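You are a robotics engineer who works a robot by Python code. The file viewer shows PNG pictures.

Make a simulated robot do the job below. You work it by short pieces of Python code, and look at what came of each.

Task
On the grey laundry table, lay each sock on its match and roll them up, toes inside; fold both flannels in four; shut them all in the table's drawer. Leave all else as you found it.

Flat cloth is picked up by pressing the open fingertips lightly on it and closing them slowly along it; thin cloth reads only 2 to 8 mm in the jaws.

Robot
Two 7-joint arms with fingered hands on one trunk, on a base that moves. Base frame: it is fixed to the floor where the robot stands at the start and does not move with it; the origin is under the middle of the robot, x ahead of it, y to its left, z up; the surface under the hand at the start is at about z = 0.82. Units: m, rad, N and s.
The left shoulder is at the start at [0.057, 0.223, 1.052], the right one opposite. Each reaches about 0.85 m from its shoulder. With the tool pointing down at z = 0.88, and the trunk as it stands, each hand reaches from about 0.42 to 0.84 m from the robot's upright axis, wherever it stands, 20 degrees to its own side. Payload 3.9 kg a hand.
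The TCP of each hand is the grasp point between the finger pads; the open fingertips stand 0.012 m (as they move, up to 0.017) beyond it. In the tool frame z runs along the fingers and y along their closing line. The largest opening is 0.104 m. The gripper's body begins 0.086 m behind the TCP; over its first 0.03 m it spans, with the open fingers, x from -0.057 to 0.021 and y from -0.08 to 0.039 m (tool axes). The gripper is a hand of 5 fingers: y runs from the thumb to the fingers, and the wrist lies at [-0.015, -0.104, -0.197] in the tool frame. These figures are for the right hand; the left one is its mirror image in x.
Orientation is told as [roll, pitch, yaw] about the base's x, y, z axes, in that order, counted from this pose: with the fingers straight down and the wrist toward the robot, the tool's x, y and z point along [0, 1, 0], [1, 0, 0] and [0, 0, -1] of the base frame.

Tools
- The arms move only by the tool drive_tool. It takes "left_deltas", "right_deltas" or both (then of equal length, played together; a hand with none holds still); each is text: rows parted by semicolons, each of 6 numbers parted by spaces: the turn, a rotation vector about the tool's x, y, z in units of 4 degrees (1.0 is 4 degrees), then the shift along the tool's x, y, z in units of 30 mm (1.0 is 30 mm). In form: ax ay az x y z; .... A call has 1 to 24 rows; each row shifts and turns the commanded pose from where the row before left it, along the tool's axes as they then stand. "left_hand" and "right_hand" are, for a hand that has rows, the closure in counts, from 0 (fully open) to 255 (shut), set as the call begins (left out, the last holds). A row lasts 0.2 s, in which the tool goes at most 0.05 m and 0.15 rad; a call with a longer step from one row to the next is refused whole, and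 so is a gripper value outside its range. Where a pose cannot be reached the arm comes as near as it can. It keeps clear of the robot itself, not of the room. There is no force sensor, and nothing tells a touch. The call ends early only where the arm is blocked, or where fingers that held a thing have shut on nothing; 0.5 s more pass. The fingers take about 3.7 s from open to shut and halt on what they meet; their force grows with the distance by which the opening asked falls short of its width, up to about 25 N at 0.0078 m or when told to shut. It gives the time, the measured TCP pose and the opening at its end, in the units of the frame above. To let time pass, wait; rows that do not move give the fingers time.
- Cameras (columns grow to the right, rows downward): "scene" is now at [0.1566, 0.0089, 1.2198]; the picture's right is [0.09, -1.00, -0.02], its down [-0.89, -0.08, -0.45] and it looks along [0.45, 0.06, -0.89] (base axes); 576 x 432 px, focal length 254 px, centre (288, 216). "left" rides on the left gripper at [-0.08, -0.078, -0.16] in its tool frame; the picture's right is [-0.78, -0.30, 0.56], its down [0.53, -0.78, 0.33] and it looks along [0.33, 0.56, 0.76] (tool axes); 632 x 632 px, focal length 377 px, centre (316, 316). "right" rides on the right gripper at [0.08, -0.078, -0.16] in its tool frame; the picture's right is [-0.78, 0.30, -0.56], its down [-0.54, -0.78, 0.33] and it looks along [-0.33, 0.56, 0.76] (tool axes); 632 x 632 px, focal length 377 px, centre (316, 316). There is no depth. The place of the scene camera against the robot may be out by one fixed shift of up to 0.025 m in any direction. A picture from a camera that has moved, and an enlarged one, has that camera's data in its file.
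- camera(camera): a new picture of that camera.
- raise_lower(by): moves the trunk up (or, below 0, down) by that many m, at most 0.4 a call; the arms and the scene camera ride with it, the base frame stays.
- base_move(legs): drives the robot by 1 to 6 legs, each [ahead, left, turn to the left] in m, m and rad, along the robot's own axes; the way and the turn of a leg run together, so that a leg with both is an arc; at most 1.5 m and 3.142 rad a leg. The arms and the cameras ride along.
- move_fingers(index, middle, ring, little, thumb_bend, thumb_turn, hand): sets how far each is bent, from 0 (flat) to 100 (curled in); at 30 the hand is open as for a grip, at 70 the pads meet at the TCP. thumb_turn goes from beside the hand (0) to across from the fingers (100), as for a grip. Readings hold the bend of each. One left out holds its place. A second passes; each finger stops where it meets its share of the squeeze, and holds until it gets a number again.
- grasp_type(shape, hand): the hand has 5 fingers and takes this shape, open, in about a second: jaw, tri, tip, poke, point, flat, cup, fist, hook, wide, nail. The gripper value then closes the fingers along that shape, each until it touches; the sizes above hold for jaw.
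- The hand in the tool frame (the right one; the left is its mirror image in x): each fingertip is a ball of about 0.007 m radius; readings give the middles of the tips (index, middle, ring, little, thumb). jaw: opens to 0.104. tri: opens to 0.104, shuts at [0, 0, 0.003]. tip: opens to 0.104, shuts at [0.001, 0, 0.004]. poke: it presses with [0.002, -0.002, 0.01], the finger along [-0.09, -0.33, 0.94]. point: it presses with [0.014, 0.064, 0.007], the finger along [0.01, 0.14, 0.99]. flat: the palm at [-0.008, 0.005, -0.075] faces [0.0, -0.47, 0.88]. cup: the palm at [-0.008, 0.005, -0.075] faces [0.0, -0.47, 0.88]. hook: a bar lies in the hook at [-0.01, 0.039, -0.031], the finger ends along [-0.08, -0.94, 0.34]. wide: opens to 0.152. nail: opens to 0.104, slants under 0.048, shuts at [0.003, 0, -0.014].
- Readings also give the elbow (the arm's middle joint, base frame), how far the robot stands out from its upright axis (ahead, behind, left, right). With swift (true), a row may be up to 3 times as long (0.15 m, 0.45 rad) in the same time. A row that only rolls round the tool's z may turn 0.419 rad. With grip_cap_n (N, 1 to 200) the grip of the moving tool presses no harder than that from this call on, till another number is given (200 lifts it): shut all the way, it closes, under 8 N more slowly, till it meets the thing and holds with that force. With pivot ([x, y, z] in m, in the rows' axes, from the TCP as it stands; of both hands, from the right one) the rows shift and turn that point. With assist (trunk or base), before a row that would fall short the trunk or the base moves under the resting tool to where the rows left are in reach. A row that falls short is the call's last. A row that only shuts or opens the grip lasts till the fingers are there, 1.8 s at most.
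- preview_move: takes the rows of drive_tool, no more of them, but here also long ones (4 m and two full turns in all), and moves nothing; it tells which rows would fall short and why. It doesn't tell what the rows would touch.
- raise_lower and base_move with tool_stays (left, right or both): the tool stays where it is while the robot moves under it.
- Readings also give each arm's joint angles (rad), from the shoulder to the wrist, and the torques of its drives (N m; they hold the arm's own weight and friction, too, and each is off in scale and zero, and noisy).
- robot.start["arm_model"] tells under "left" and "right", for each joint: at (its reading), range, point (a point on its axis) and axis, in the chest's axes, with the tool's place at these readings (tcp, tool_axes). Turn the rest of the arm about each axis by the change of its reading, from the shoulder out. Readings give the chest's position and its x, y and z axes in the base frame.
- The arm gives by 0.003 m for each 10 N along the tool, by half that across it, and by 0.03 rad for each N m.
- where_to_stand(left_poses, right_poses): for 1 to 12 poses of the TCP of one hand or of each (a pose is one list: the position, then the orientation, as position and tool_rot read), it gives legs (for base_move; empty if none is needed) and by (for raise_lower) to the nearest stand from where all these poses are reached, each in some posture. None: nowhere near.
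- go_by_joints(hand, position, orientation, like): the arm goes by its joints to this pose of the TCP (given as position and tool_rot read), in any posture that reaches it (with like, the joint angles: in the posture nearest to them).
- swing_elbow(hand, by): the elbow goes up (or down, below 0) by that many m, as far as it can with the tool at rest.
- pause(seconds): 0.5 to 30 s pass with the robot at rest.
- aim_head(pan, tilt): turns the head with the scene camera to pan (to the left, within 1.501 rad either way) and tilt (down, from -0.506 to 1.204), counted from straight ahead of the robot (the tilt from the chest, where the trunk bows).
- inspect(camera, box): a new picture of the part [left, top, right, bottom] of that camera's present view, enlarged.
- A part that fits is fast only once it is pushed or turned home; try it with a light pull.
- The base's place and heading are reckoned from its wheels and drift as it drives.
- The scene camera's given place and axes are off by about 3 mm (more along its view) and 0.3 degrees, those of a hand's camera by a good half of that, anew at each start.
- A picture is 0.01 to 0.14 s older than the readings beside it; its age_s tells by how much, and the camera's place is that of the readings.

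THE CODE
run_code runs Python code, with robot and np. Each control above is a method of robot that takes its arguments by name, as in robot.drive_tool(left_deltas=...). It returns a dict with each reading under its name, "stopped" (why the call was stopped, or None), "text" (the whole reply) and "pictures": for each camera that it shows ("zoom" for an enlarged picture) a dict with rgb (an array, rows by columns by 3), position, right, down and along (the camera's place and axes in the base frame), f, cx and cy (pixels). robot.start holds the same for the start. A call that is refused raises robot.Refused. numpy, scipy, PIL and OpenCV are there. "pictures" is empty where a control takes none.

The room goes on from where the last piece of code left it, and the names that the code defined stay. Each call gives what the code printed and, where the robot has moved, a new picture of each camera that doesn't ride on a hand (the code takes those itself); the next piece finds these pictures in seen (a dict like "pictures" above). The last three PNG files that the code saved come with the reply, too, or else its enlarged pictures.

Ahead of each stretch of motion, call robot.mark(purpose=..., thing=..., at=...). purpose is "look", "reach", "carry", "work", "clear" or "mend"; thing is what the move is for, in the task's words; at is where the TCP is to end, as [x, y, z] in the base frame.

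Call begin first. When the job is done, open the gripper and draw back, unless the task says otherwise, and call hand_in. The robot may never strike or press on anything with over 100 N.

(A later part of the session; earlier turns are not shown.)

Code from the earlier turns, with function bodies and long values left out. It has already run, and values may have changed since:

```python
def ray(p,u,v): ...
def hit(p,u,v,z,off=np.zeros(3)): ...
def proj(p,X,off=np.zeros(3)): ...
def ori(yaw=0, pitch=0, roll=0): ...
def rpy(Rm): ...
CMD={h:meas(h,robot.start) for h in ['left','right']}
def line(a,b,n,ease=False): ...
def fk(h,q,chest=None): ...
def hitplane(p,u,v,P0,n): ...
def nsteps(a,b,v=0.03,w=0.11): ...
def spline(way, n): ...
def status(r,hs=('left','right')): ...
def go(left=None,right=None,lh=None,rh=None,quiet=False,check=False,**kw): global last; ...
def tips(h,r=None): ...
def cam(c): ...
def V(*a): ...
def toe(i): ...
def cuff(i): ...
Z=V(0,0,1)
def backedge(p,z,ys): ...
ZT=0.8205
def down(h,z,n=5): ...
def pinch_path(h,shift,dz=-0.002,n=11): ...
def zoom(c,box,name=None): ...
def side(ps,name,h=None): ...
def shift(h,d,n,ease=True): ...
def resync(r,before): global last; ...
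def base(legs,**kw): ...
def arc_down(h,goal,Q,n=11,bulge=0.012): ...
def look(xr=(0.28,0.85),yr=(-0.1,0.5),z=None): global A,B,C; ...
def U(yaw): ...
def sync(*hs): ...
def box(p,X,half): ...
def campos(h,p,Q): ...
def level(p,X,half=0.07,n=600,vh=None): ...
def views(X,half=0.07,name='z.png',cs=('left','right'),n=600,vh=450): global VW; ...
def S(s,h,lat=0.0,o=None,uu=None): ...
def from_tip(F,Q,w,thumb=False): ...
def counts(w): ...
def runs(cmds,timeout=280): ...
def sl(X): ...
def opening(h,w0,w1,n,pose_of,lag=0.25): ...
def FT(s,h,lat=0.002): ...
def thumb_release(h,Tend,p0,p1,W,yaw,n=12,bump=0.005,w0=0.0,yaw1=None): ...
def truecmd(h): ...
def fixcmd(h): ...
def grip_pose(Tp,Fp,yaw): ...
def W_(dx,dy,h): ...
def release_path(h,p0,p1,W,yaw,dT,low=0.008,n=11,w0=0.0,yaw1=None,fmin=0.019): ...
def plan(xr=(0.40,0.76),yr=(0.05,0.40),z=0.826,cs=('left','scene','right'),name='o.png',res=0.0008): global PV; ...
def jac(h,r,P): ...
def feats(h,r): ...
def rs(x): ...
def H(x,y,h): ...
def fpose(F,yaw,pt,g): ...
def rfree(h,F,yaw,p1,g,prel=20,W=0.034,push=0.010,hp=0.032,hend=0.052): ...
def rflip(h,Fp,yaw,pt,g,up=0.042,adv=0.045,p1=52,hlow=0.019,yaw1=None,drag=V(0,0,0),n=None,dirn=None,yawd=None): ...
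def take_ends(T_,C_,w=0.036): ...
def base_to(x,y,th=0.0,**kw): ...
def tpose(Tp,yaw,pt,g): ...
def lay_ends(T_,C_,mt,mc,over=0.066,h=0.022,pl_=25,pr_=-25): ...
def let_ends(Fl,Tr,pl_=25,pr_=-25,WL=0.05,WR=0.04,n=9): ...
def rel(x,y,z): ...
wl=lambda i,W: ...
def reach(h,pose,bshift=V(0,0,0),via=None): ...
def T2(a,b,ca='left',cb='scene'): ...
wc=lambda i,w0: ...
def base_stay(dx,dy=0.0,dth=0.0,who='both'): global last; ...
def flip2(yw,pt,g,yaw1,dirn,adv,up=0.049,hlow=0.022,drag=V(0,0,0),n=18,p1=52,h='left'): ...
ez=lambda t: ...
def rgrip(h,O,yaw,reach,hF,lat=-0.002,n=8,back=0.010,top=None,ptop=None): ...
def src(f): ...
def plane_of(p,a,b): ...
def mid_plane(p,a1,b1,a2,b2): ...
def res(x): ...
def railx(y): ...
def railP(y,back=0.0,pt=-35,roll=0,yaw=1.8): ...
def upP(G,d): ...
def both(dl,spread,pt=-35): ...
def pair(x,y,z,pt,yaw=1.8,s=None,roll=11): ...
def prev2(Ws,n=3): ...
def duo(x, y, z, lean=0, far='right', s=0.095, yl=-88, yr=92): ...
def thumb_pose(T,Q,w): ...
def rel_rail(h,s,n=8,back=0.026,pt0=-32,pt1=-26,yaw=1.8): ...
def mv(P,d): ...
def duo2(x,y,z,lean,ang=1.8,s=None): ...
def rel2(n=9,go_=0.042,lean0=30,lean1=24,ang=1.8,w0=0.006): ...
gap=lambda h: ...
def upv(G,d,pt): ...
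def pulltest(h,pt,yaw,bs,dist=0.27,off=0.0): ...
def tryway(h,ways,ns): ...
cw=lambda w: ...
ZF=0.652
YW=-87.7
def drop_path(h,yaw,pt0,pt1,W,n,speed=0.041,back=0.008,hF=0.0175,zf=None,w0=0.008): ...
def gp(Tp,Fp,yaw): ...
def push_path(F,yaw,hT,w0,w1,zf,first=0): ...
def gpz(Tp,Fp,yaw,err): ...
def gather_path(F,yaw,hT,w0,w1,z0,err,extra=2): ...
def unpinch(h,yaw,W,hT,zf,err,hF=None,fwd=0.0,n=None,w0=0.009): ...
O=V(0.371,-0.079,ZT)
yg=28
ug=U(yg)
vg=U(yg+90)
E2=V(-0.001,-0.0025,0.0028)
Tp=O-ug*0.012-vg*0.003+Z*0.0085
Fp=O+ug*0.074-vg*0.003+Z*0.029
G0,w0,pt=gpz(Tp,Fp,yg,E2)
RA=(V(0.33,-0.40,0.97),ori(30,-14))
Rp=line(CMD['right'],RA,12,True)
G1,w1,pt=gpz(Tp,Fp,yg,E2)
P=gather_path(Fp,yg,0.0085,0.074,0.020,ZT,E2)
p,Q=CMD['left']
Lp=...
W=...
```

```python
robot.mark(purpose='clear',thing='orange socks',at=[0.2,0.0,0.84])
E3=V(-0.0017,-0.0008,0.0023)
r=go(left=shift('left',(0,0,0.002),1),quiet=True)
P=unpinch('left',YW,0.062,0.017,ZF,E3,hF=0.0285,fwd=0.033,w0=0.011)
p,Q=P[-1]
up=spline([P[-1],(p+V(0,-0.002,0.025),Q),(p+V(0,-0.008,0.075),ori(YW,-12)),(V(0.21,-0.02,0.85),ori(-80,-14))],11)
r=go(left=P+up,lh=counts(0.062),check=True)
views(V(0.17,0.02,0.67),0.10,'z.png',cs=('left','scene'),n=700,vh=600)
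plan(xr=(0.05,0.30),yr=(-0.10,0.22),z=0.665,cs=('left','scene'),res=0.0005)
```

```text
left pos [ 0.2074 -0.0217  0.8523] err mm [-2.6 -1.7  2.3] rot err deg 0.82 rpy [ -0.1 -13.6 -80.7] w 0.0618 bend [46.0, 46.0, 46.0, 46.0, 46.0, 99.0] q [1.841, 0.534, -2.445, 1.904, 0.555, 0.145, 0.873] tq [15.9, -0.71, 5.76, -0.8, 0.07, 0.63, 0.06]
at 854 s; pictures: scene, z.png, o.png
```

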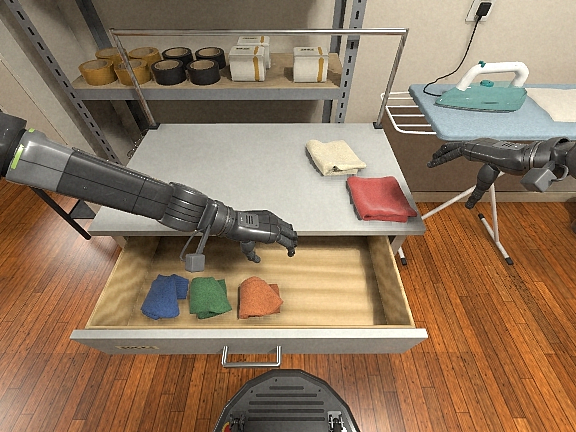

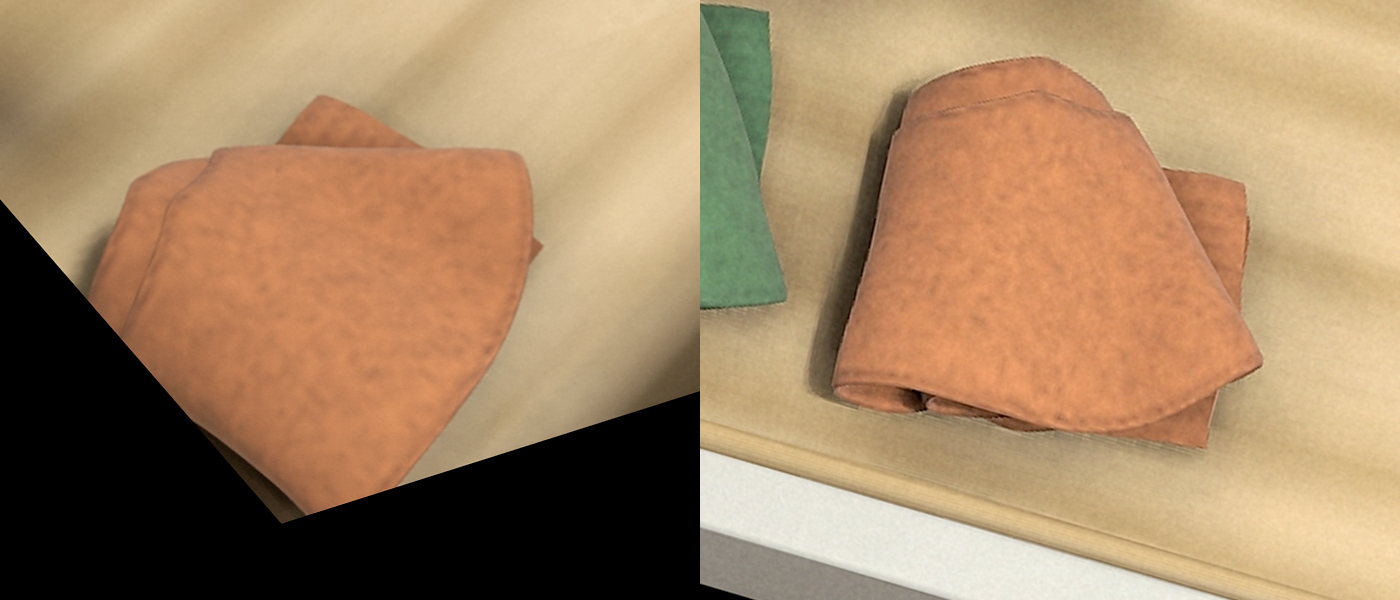

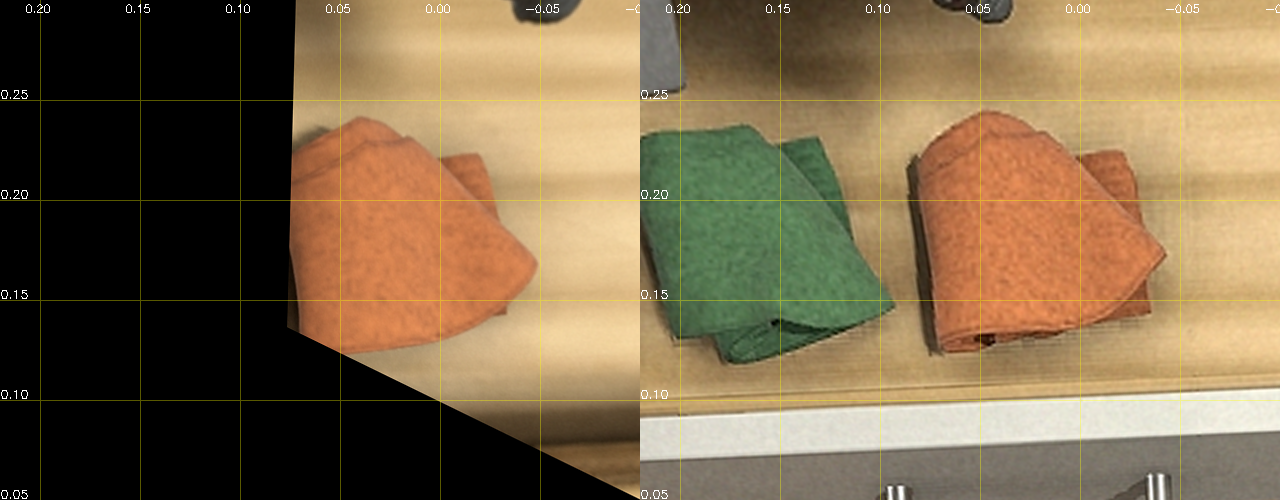

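```python
plan(xr=(0.30,0.72),yr=(-0.42,-0.06),z=0.83,cs=('right','scene'),res=0.0007)
for nm,P in (('red',(V(0.412,-0.24,0.836),ori(-81,-12))),('red30',(V(0.412,-0.245,0.838),ori(-81,-30))),('red yaw-70',(V(0.412,-0.24,0.836),ori(-70,-15))),('beige',(V(0.58,-0.135,0.836),ori(-68,-15))),('beige near',(V(0.41,-0.13,0.836),ori(-70,-15)))):
    print(nm,tryway('left',[(P[0]+Z*0.06,P[1]),P],[6,2]))
    t=robot.where_to_stand(left_poses=[[float(v) for v in np.r_[P[0],rpy(P[1])]]]); print('   ',t['text'][:200].replace('\n',' | '))
```

```text
red left hand would fall short: row 7, 8 (row 7: joint 2 at its end (1 is at the shoulder); short by 0.021 m and 0.0 rad; the last pose is in reach with the trunk moved by -0.15 m; with assist the robot looks for a place from which th
    legs: [[0.075, -0.075, 0.0]] | by: -0.1
red30 left hand would fall short: row 8 (row 8: joint 2, 3, 4 at its end (1 is at the shoulder); short by 0.022 m and 0.0 rad; the last pose is in reach with the trunk moved by -0.1 m; with assist the robot looks for a place from which 
    legs: [[0.075, -0.075, 0.0]] | by: -0.1
red yaw-70 every row is in reach
    legs: [[0.15, 0.0, 0.0]] | by: 0.0
beige left hand would fall short: row 5, 6, 7, 8 (row 5: the arm is stretched; short by 0.043 m and 0.017 rad; the last pose is in reach with the trunk moved by -0.25 m; with assist the robot looks for a place from which the rows are in
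    legs: [[0.225, -0.15, 0.0]] | by: 0.0
beige near every row is in reach
    legs: [] | by: -0.2
at 858 s; pictures: scene, o.png
```

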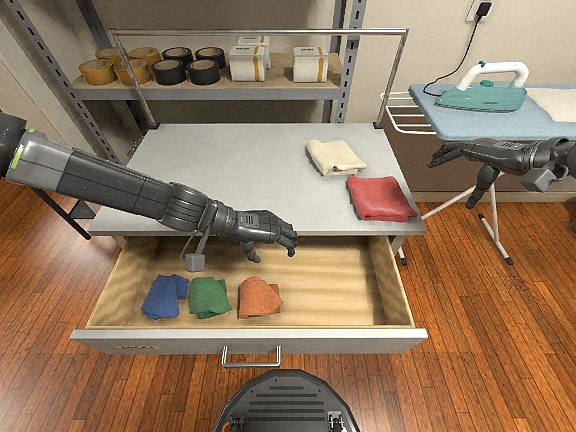

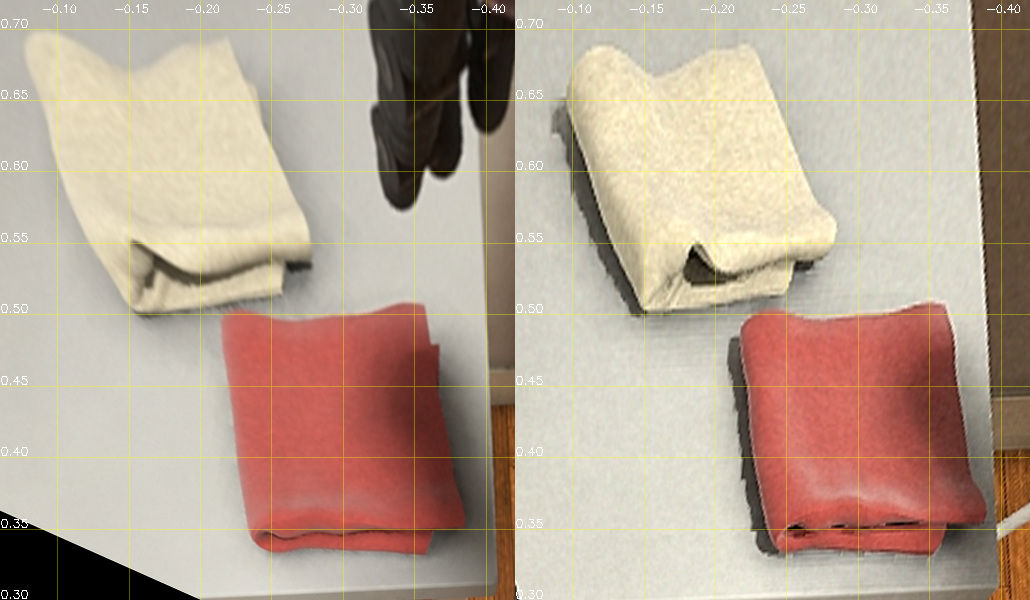

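```python
robot.mark(purpose='reach',thing='red flannel',at=[0.41,-0.24,0.84])
base_to(-0.15,-0.185,0.039)
plan(xr=(0.05,0.72),yr=(-0.44,0.10),z=0.83,cs=('left','scene'),res=0.0008)
ps=cam('scene')
print('edge',[hit(ps,*uv,ZT).round(4) for uv in [(288,246)]])
```

```text
base [-0.1479, -0.1805, 0.04] None [0.2387, -0.1407, 0.8524] [0.3633, -0.519, 0.9703]
edge [array([ 0.2854, -0.1697,  0.8205])]
at 861 s; pictures: scene, o.png
```

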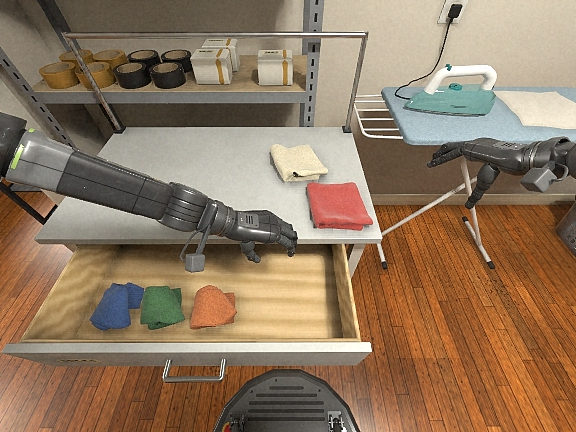

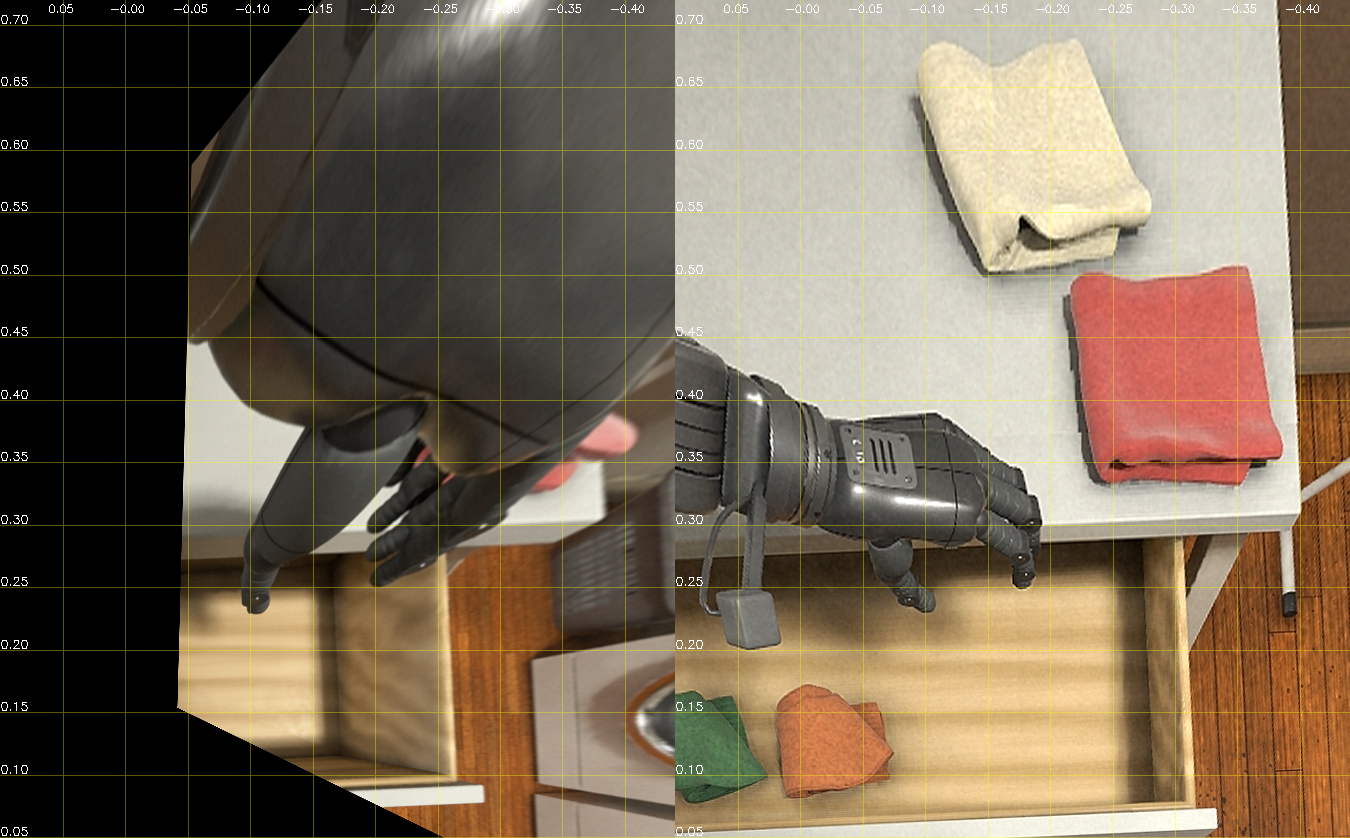

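```python
O=V(0.4135,-0.228,ZT); yg=-81; ug=U(yg); vg=U(yg+90)
E2=V(-0.0015,-0.001,0.0025)
Tp=O-ug*0.013-vg*0.003+Z*0.0085; Fp=O+ug*0.037-vg*0.003+Z*0.0175
G0,w0,pt=gpz(Tp,Fp,yg,E2); print(w0,pt,G0[0])
Lp=spline([CMD['left'],(V(0.29,-0.17,0.89),ori(-81,-13)),(G0[0]+Z*0.045,G0[1]),(G0[0]+Z*0.002,G0[1])],15)
print(tryway('left',[Lp[5],Lp[-1],fpose(Fp,yg,-25,0.012)],[3,3,2]))
robot.mark(purpose='reach',thing='red flannel',at=[float(v) for v in G0[0]])
r=go(left=Lp,lh=counts(w0),check=True)
print((tips('left')-Z*ZT).round(4).tolist())
views(V(0.41,-0.26,0.835),0.11,'z.png',cs=('left','right','scene'),n=600,vh=500)
```

```text
0.03680354318352213 -10.203973721731698 [ 0.41381715 -0.23870916  0.83444464]
every row is in reach
left pos [ 0.4101 -0.2418  0.8387] err mm [-3.7 -3.1  2.3] rot err deg 0.7 rpy [ -0.3 -10.2 -81.6] w 0.0385 bend [56.0, 56.0, 56.0, 56.0, 54.0, 100.0] q [1.593, 0.056, -2.248, 0.927, -0.119, 0.604, 1.693] tq [19.6, -0.31, 4.19, -2.95, 0.18, -0.15, 0.08]
[[0.4079, -0.2677, 0.0189], [0.4254, -0.2655, 0.0185], [0.4408, -0.2634, 0.0225], [0.4552, -0.2613, 0.0353], [0.4059, -0.2156, 0.0113]]
at 868 s; pictures: scene, z.png
```

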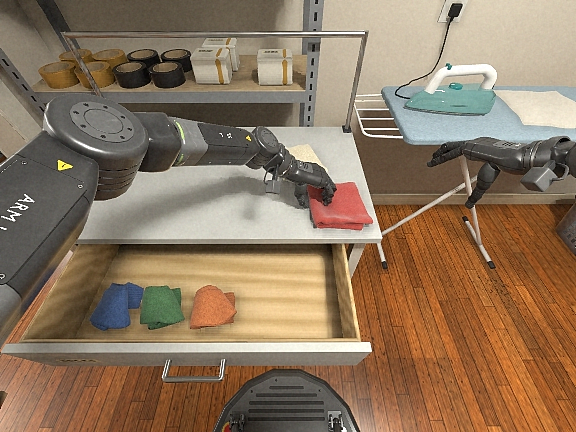

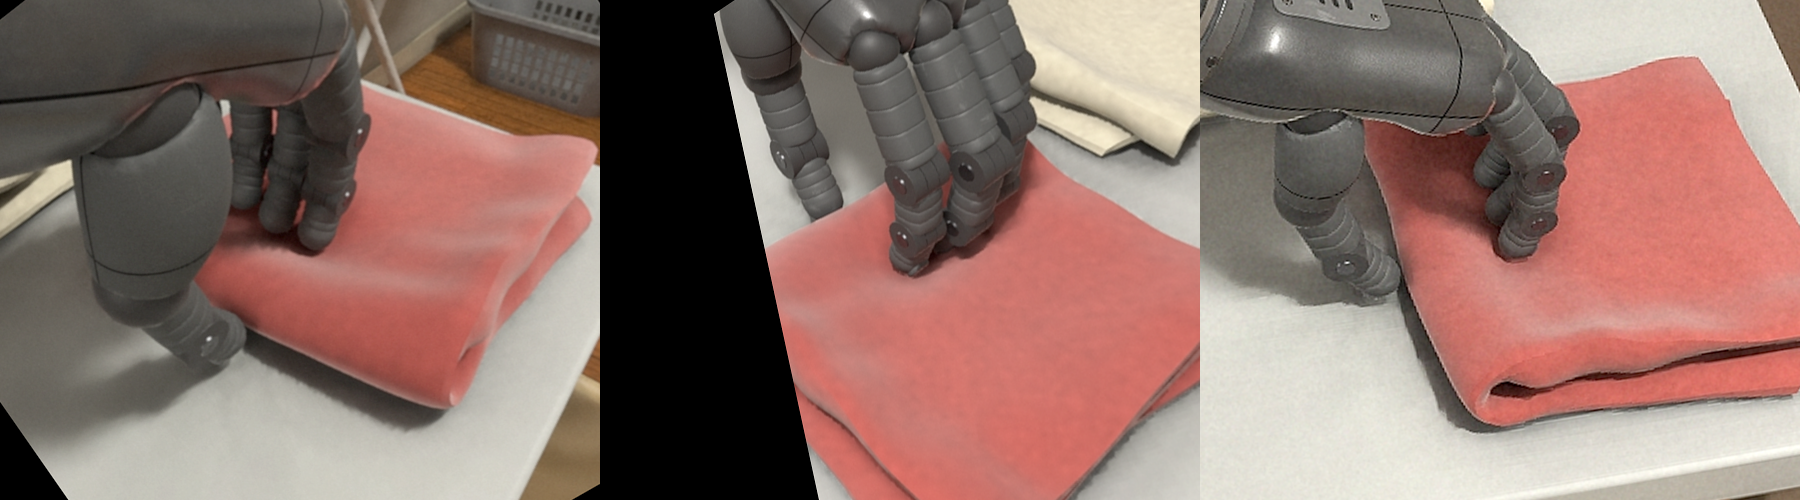

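```python
E2=V(-0.003,-0.0025,0.0025)
Fp=Fp+V(-0.001,0,-0.0005)
P=gather_path(Fp,yg,0.0082,0.038,0.010,ZT,E2)
r=go(left=P,lh=255,grip_cap_n=12,check=True)
print((tips('left')-Z*ZT).round(4).tolist(),gap('left'))
views(V(0.41,-0.26,0.835),0.11,'z0.png',cs=('left','right','scene'),n=600,vh=500)
assert gap('left')>0.006
robot.mark(purpose='carry',thing='red flannel',at=[0.2,-0.07,0.68])
p,Q=CMD['left']
r=go(left=spline([CMD['left'],(p+V(0,0.008,0.025),Q),(p+V(-0.008,0.035,0.075),ori(-83,-24))],8),check=True)
print(gap('left'))
views(CMD['left'][0]-Z*0.03,0.11,'z.png',cs=('left','right','scene'),n=600,vh=520)
```

```text
left pos [ 0.413  -0.2523  0.8374] err mm [-3.3 -2.3  3.1] rot err deg 0.71 rpy [ -0.1 -21.2 -81.6] w 0.0158 bend [65.0, 65.0, 68.0, 69.0, 64.0, 100.0] q [1.435, 0.138, -2.005, 0.895, -0.157, 0.621, 1.532] tq [18.09, -1.17, 4.06, -2.15, 0.17, -0.09, 0.02]
[[0.4086, -0.267, 0.0187], [0.4263, -0.2646, 0.0192], [0.4421, -0.2576, 0.02], [0.4574, -0.2522, 0.0318], [0.412, -0.2437, 0.0127]] 0.009199999999999998
left pos [ 0.4045 -0.2183  0.9111] err mm [-3.8 -3.3  1.8] rot err deg 0.79 rpy [ -0.3 -23.5 -83.4] w 0.0139 bend [65.0, 66.0, 69.0, 70.0, 65.0, 100.0] q [1.585, 0.298, -1.998, 1.115, -0.152, 0.651, 1.583] tq [20.31, -1.06, 6.28, -2.36, 0.69, 0.16, 0.11]
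0.007899999999999999
at 876 s; pictures: scene, z0.png, z.png
```

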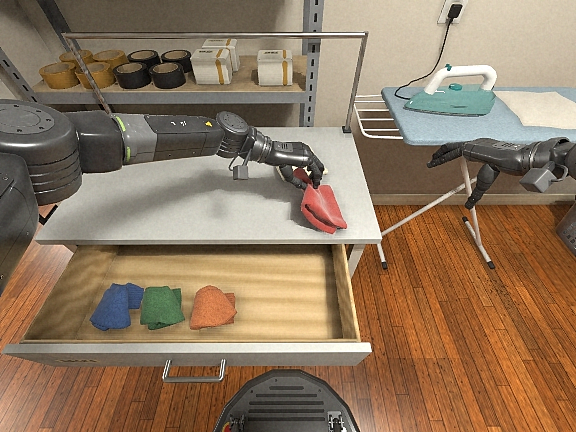

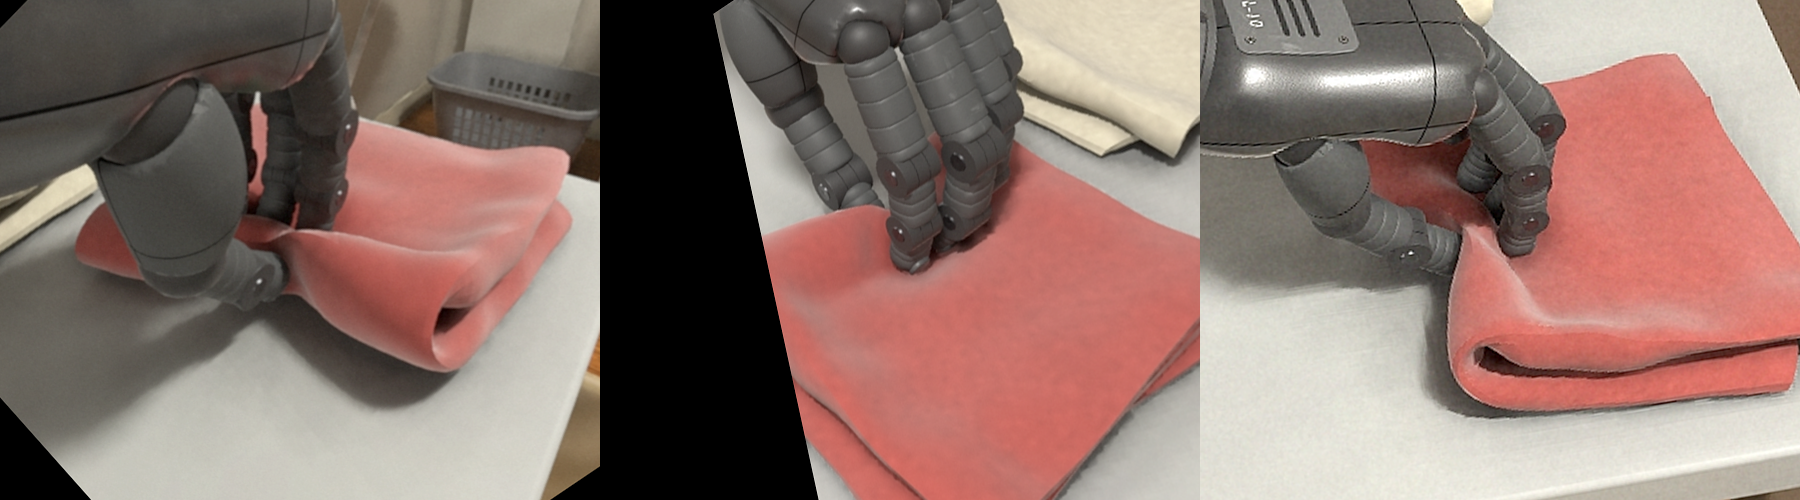

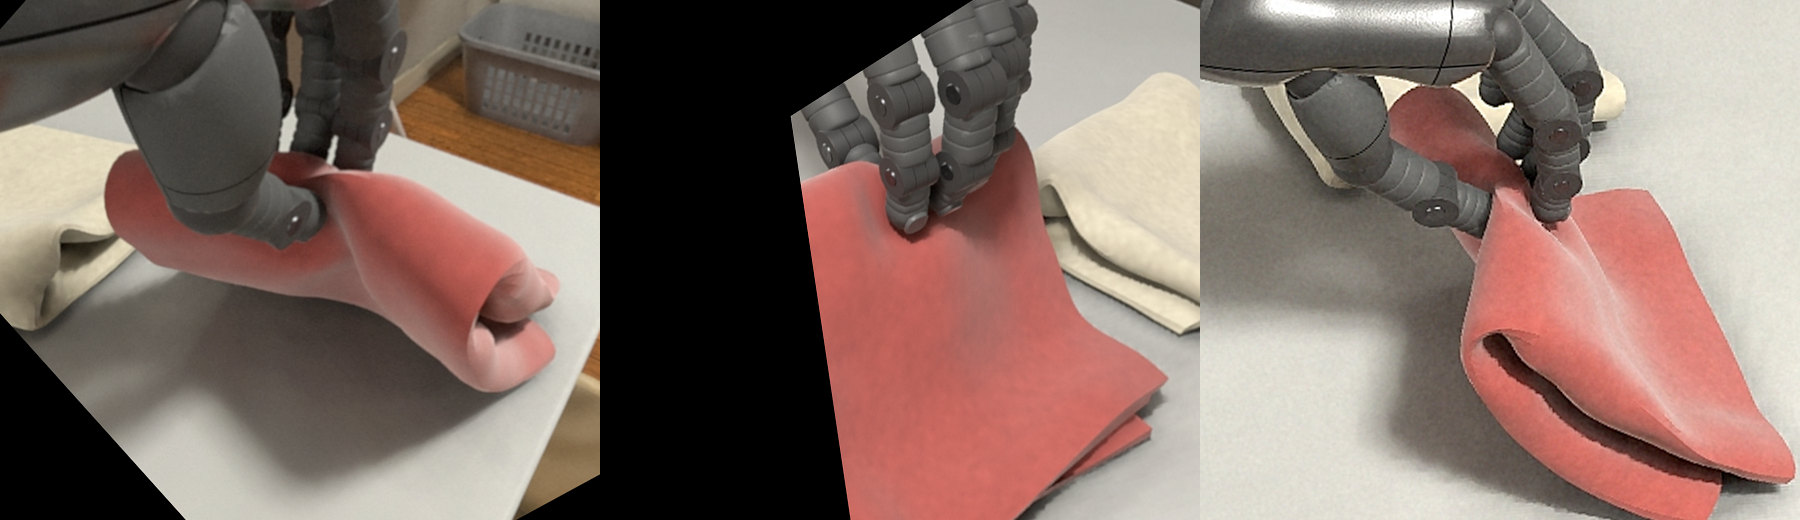

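```python
Lp=spline([CMD['left'],(V(0.385,-0.205,0.962),ori(-85,-22)),(V(0.29,-0.205,0.965),ori(YW,-20)),(V(0.215,-0.21,0.92),ori(YW,-20)),(V(0.208,-0.215,0.815),ori(YW,-22))],18)
r=go(left=Lp,check=True); print(gap('left'))
views(CMD['left'][0]-Z*0.05,0.11,'z0.png',cs=('left','scene'),n=600,vh=550)
```

```text
left pos [ 0.2045 -0.2156  0.8172] err mm [-3.5 -0.6  2.2] rot err deg 0.87 rpy [  0.2 -21.7 -88.6] w 0.0138 bend [65.0, 66.0, 69.0, 70.0, 66.0, 100.0] q [1.452, 0.524, -2.105, 1.815, -0.344, 0.141, 1.508] tq [15.44, -0.02, 6.29, 1.27, 0.07, 0.06, 0.04]
0.007899999999999999
at 882 s; pictures: scene, z0.png
```

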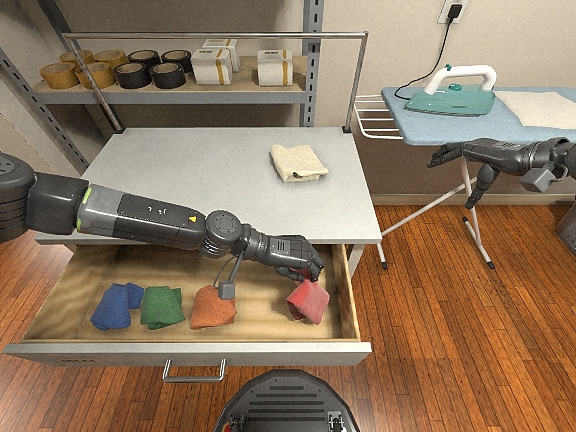

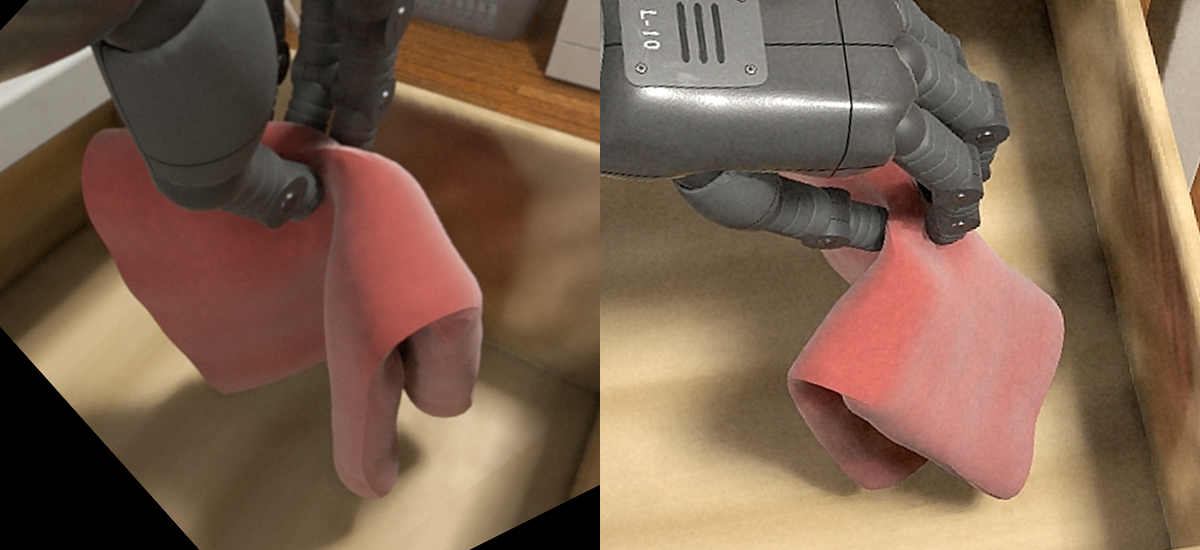

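```python
print('bottom near',T2((370,497),(272,487)))
print('top near',T2((450,413),(410,498)))
print('spine near',T2((385,360),(190,378)),T2((478,307),(330,435)))
o_,d_=ray(VW['left'],222,392)
for z in (0.68,0.69,0.70,0.71): print(z,hit(VW['left'],222,392,z).round(3),proj(VW['scene'],hit(VW['left'],222,392,z)).round(0))
print(tips('left').round(3))
```

```text
bottom near (array([ 0.15920278, -0.19790205,  0.66597822]), [np.float64(0.0001138748842452068), np.float64(0.00011387488424518338)])
top near (array([ 0.14737708, -0.2527494 ,  0.67027772]), [np.float64(0.0003134700177792381), np.float64(0.0003134700177792187)])
spine near (array([ 0.15450586, -0.17213983,  0.80797313]), [np.float64(0.0014866832432205563), np.float64(0.0014866832432206525)]) (array([ 0.14159739, -0.21792216,  0.78595617]), [np.float64(0.003023842703293188), np.float64(0.003023842703293141)])
0.68 [ 0.24  -0.197  0.68 ] [248. 293.]
0.69 [ 0.235 -0.192  0.69 ] [238. 295.]
0.7 [ 0.23  -0.188  0.7  ] [228. 297.]
0.71 [ 0.226 -0.184  0.71 ] [217. 299.]
[[ 0.2   -0.23   0.819]
 [ 0.217 -0.228  0.819]
 [ 0.231 -0.223  0.821]
 [ 0.248 -0.219  0.832]
 [ 0.203 -0.207  0.813]]
at 882 s; pictures: none, as the robot has not moved
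```

```python
W=[(V(0.208,-0.205,0.802),ori(YW,-26)),(V(0.208,-0.183,0.785),ori(YW,-29)),(V(0.208,-0.14,0.752),ori(YW,-28)),(V(0.208,-0.098,0.712),ori(YW,-22)),(V(0.208,-0.068,ZF+0.024),ori(YW,-15))]
r=go(left=spline([CMD['left']]+W,16),check=True)
print((tips('left')-Z*ZF).round(4).tolist(),gap('left'))
views(V(0.21,-0.11,0.665),0.12,'z.png',cs=('left','scene'),n=700,vh=650)
```

```text
left pos [ 0.2047 -0.0678  0.6794] err mm [-3.3  0.2  3.4] rot err deg 0.75 rpy [ -0.3 -14.8 -88.3] w 0.0106 bend [66.0, 67.0, 70.0, 70.0, 66.0, 100.0] q [1.115, 0.731, -1.991, 1.504, -0.459, 0.435, 1.241] tq [14.05, 2.3, 4.66, 1.25, 0.26, 0.29, 0.06]
[[0.1992, -0.0805, 0.0268], [0.2159, -0.0803, 0.0262], [0.2313, -0.0738, 0.0292], [0.2482, -0.0724, 0.0405], [0.2031, -0.0583, 0.0235]] 0.0082
at 889 s; pictures: scene, z.png
```

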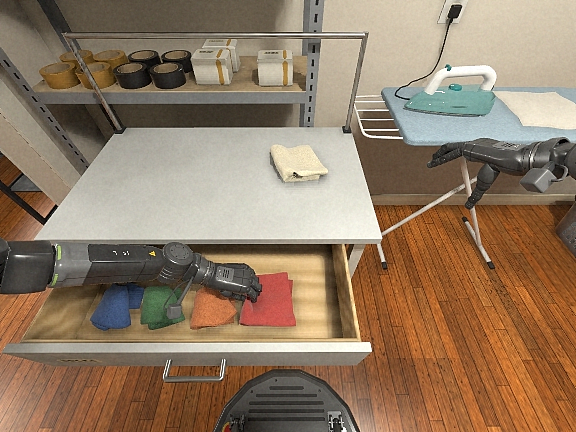

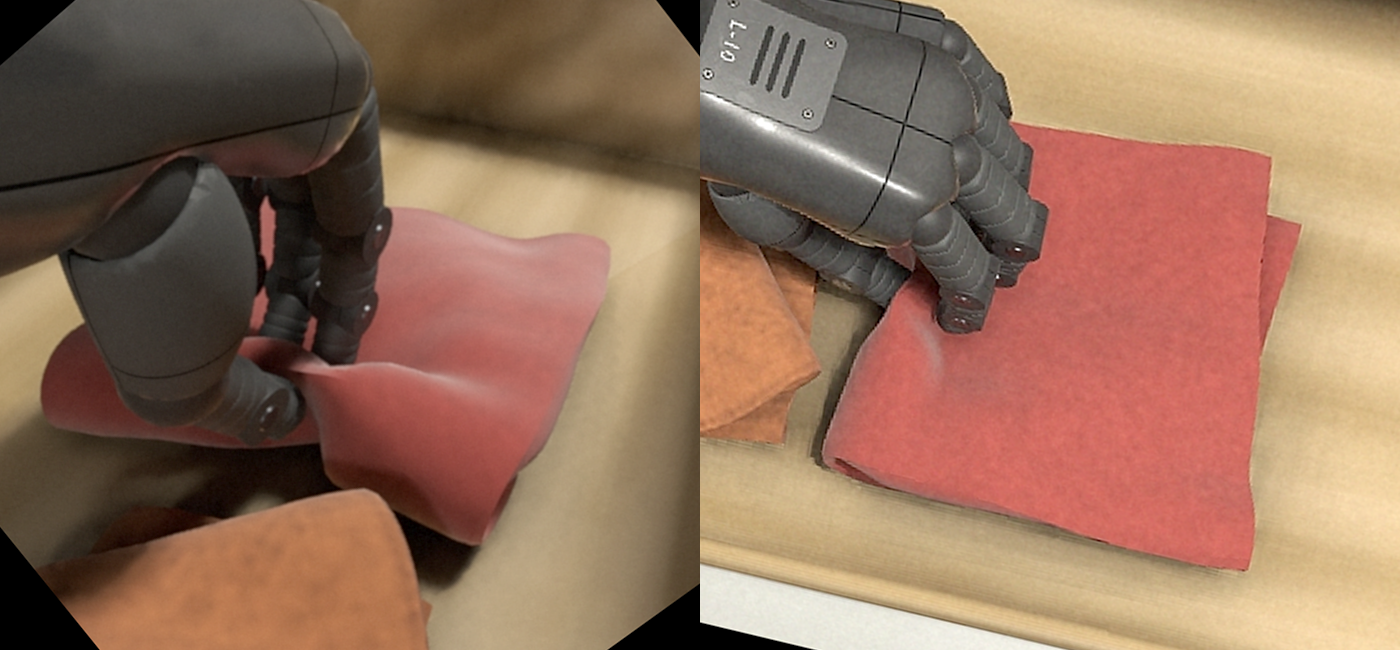

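```python
robot.mark(purpose='clear',thing='red flannel',at=[0.24,-0.05,0.87])
E3=V(-0.0033,0.0,0.003)
P=unpinch('left',YW,0.034,0.022,ZF,E3,hF=0.027,fwd=-0.002,w0=0.008)
p,Q=P[-1]
up=spline([P[-1],(p+V(0,0.001,0.025),Q),(p+V(0,0.002,0.08),ori(YW,-10)),(V(0.215,-0.03,0.86),ori(-80,-10))],12)
RB=(V(0.555,-0.215,0.90),ori(15,-16))
Lp=P+up
Rp=spline([CMD['right'],(V(0.47,-0.36,0.95),ori(24,-15)),RB],len(Lp))
r=go(left=Lp,right=Rp,lh=counts(0.04),rh=counts(0.04),check=True)
views(V(0.21,-0.12,0.665),0.12,'z.png',cs=('left','scene'),n=700,vh=600)
plan(xr=(0.08,0.33),yr=(-0.33,0.02),z=0.66,cs=('left','scene'),res=0.0005)
```

```text
left pos [ 0.2135 -0.0307  0.8639] err mm [-1.5 -0.7  3.9] rot err deg 0.62 rpy [  0.   -9.9 -80.6] w 0.0414 bend [55.0, 55.0, 55.0, 55.0, 54.0, 100.0] q [1.911, 0.902, -2.45, 2.014, -0.553, 0.307, 1.768] tq [14.06, -2.92, 5.19, 0.01, 0.32, -0.15, 0.14]
right pos [ 0.5543 -0.2136  0.9003] err mm [-0.7  1.4  0.3] rot err deg 0.54 rpy [  0.  -15.9  15.5] w 0.0398 bend [55.0, 55.0, 54.0, 54.0, 55.0, 100.0] q [1.103, 0.255, -0.997, 1.133, 0.475, -0.895, 0.595] tq [25.02, 0.29, 3.57, 4.55, -0.35, 0.65, 0.09]
at 894 s; pictures: scene, z.png, o.png
```

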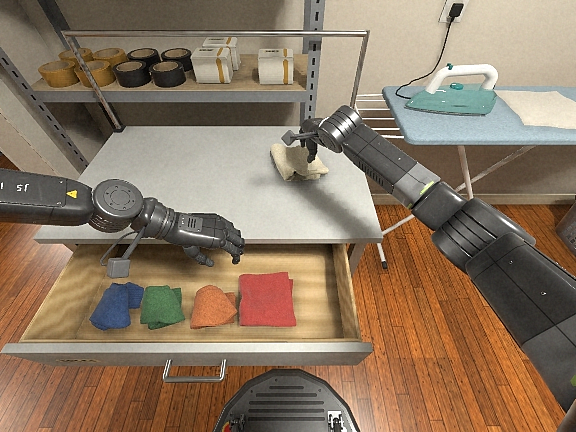

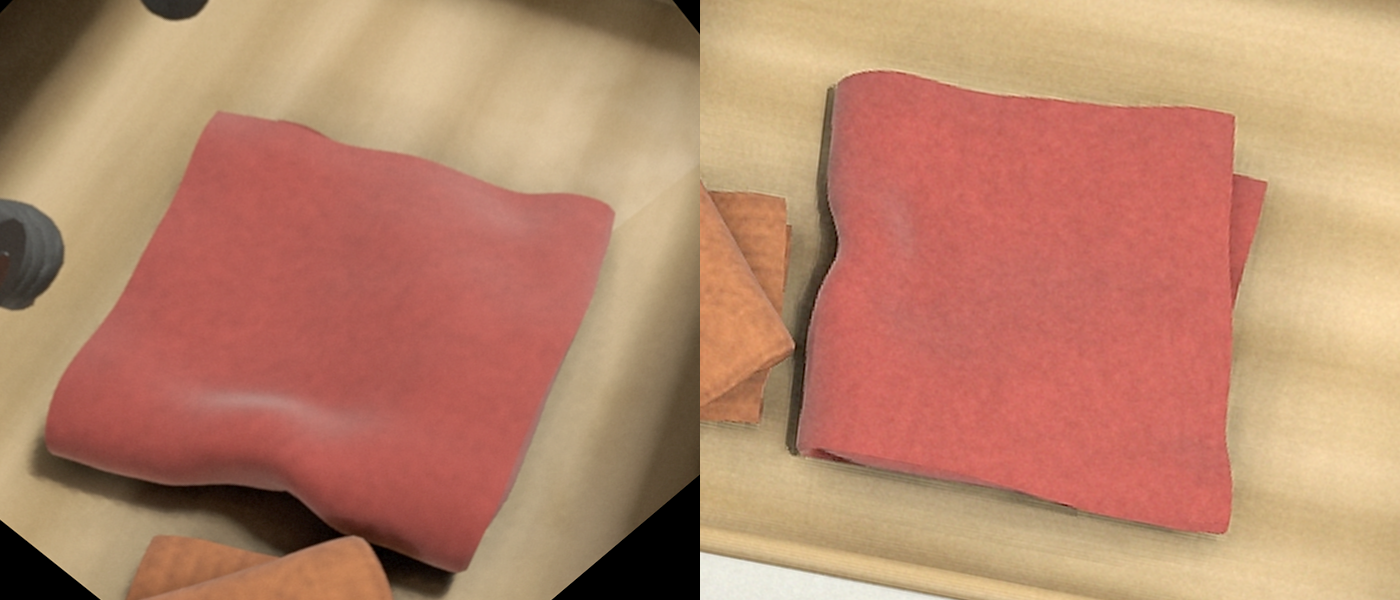

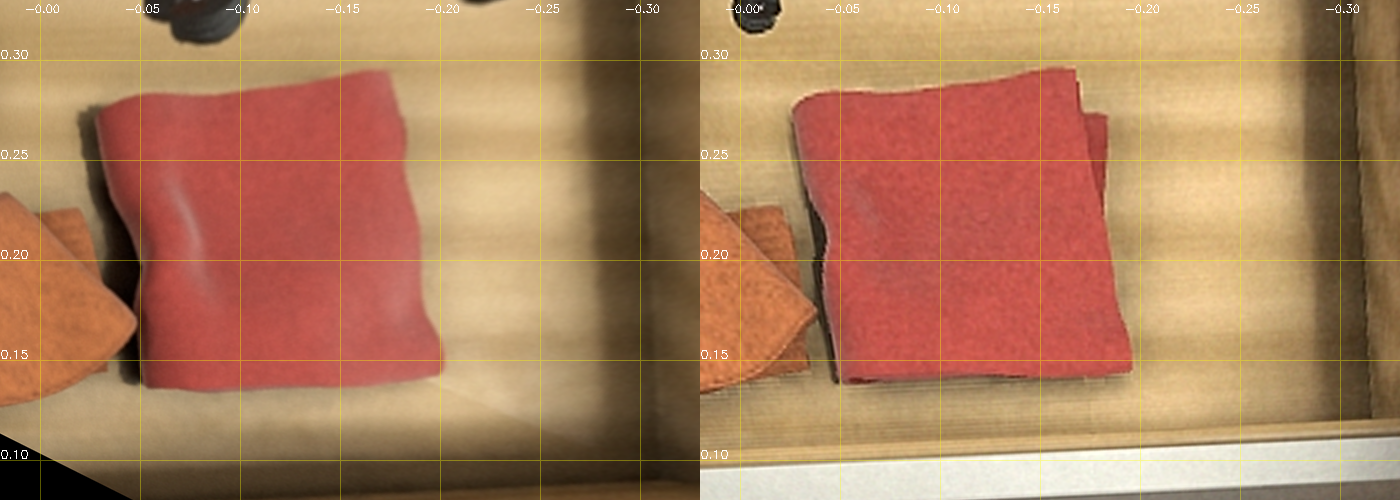

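```python
GD=(V(0.593,-0.196,ZT+0.0185),ori(15,-2))
print(tryway('right',[(GD[0]+Z*0.03,GD[1]),GD],[3,2]))
robot.mark(purpose='reach',thing='beige flannel',at=[float(v) for v in GD[0]])
r=go(right=spline([CMD['right'],(GD[0]+Z*0.03+V(-0.004,0,0),ori(15,-4)),GD],8),check=True)
print((tips('right')-Z*ZT).round(4).tolist())
views(V(0.59,-0.19,0.835),0.11,'z.png',cs=('right','scene'),n=700,vh=550)
```

```text
right hand would fall short: row 3, 4, 5 (row 3: the arm is stretched; short by 0.005 m and 0.017 rad; the last pose is in reach with the trunk moved by -0.15 m; with assist the robot looks for a place from which the rows are in r
right hand would fall short: row 6, 7, 8 (row 6: the arm is stretched; short by 0.006 m and 0.0 rad; the last pose is in reach with the trunk moved by -0.15 m; with assist the robot looks for a place from which the rows are in reach)
right fingertips at the last pose, as now bent (base frame): [[0.617, -0.182, 0.836], [0.621, -0.198, 0.837], [0.626, -0.213, 0.84], [0.632, -0.227, 0.852], [0.565, -0.202, 0.835]]
Traceback (most recent call last):
  File "code271", line 4, in <module>
    r=go(right=spline([CMD['right'],(GD[0]+Z*0.03+V(-0.004,0,0),ori(15,-4)),GD],8),check=True)
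  File "code12", line 27, in go
    if 'fall short' in t: print(t); raise RuntimeError('would fall short')
                                    ^^^^^^^^^^^^^^^^^^^^^^^^^^^^^^^^^^^^^^
RuntimeError: would fall short
at 894 s; pictures: scene
```

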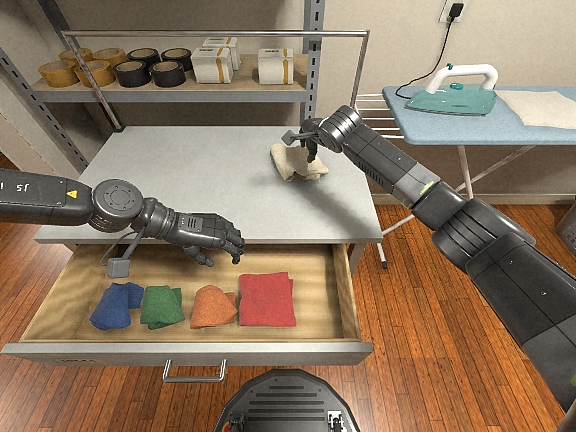

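```python
GD=(V(0.58,-0.203,ZT+0.0185),ori(18,-6))
print(tryway('right',[(GD[0]+Z*0.03,GD[1]),GD],[3,2]))
r=go(right=spline([CMD['right'],(GD[0]+Z*0.03+V(-0.004,0,0),ori(18,-7)),GD],8),rh=counts(0.018),check=True)
print((tips('right')-Z*ZT).round(4).tolist())
views(V(0.59,-0.19,0.835),0.11,'z.png',cs=('right','scene'),n=700,vh=550)
```

```text
every row is in reach
right pos [ 0.5792 -0.2011  0.8435] err mm [-0.8  1.9  4.5] rot err deg 0.63 rpy [ 0.  -5.9 18.6] w 0.0181 bend [63.0, 63.0, 63.0, 63.0, 63.0, 100.0] q [1.218, 0.007, -0.979, 0.525, 0.745, -0.759, 0.201] tq [20.9, -0.88, 1.43, 2.19, 0.02, 0.14, 0.09]
[[0.5936, -0.1905, 0.0208], [0.5981, -0.2065, 0.0212], [0.6037, -0.221, 0.0251], [0.6097, -0.2347, 0.037], [0.5632, -0.2057, 0.0186]]
at 896 s; pictures: scene, z.png
```

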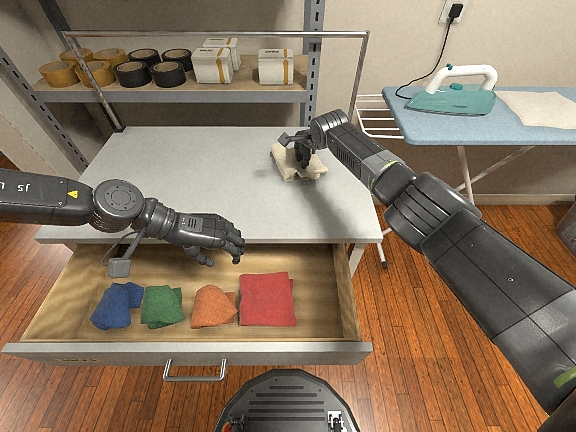

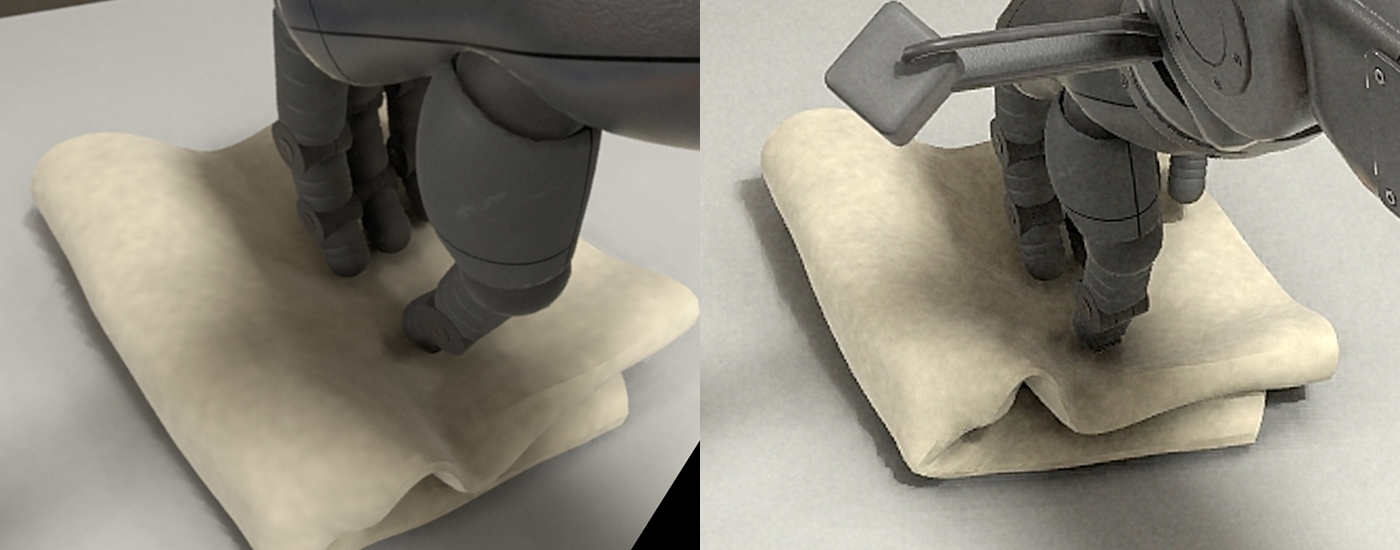

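```python
E_=(V(0.41,-0.215,ZT+0.020),ori(14,-1))
robot.mark(purpose='carry',thing='beige flannel',at=[float(v) for v in E_[0]])
r=go(right=line(CMD['right'],E_,12,True),check=True)
print((tips('right')-Z*ZT).round(4).tolist())
robot.mark(purpose='clear',thing='beige flannel',at=[0.36,-0.47,0.97])
RA=(V(0.36,-0.48,0.97),ori(30,-14))
Rp=spline([CMD['right'],(E_[0]+Z*0.05,E_[1]),(V(0.39,-0.33,0.95),ori(22,-8)),RA],14)
Lp=[CMD['left']]*4+spline([CMD['left'],(V(0.29,-0.06,0.90),ori(-76,-12)),(V(0.385,-0.105,0.90),ori(-72,-12))],10)
r=go(right=Rp,left=Lp,check=True)
plan(xr=(0.30,0.55),yr=(-0.33,-0.06),z=0.832,res=0.0006)
views(V(0.42,-0.19,0.835),0.11,'z.png',cs=('left','right','scene'),n=600,vh=500)
```

```text
right pos [ 0.411  -0.2138  0.8442] err mm [1.  1.2 3.7] rot err deg 0.53 rpy [-0.2 -1.1 14.5] w 0.0193 bend [64.0, 63.0, 63.0, 63.0, 62.0, 100.0] q [0.944, 0.391, -1.068, 1.581, 0.49, -1.271, 0.791] tq [17.25, 0.4, 2.76, 2.52, 0.08, -0.01, 0.09]
[[0.4259, -0.2043, 0.0201], [0.4293, -0.2207, 0.0205], [0.4341, -0.2354, 0.0245], [0.4401, -0.2492, 0.0363], [0.3935, -0.218, 0.0209]]
left pos [ 0.3824 -0.1084  0.9026] err mm [-2.6 -3.4  2.6] rot err deg 1.03 rpy [ -0.1 -11.5 -72.9] w 0.0413 bend [55.0, 55.0, 55.0, 55.0, 54.0, 100.0] q [1.791, 0.518, -2.215, 1.445, -0.349, 0.461, 1.878] tq [18.65, -0.94, 6.41, -2.39, 0.43, -0.21, 0.1]
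right pos [ 0.3611 -0.4798  0.9707] err mm [1.1 0.2 0.7] rot err deg 0.4 rpy [  0.2 -13.9  30.3] w 0.0161 bend [63.0, 63.0, 63.0, 63.0, 64.0, 100.0] q [0.744, 1.29, -0.691, 1.922, 1.347, -0.789, 0.047] tq [13.55, 8.85, 5.32, 1.43, -0.09, 0.66, 0.13]
at 903 s; pictures: scene, o.png, z.png
```

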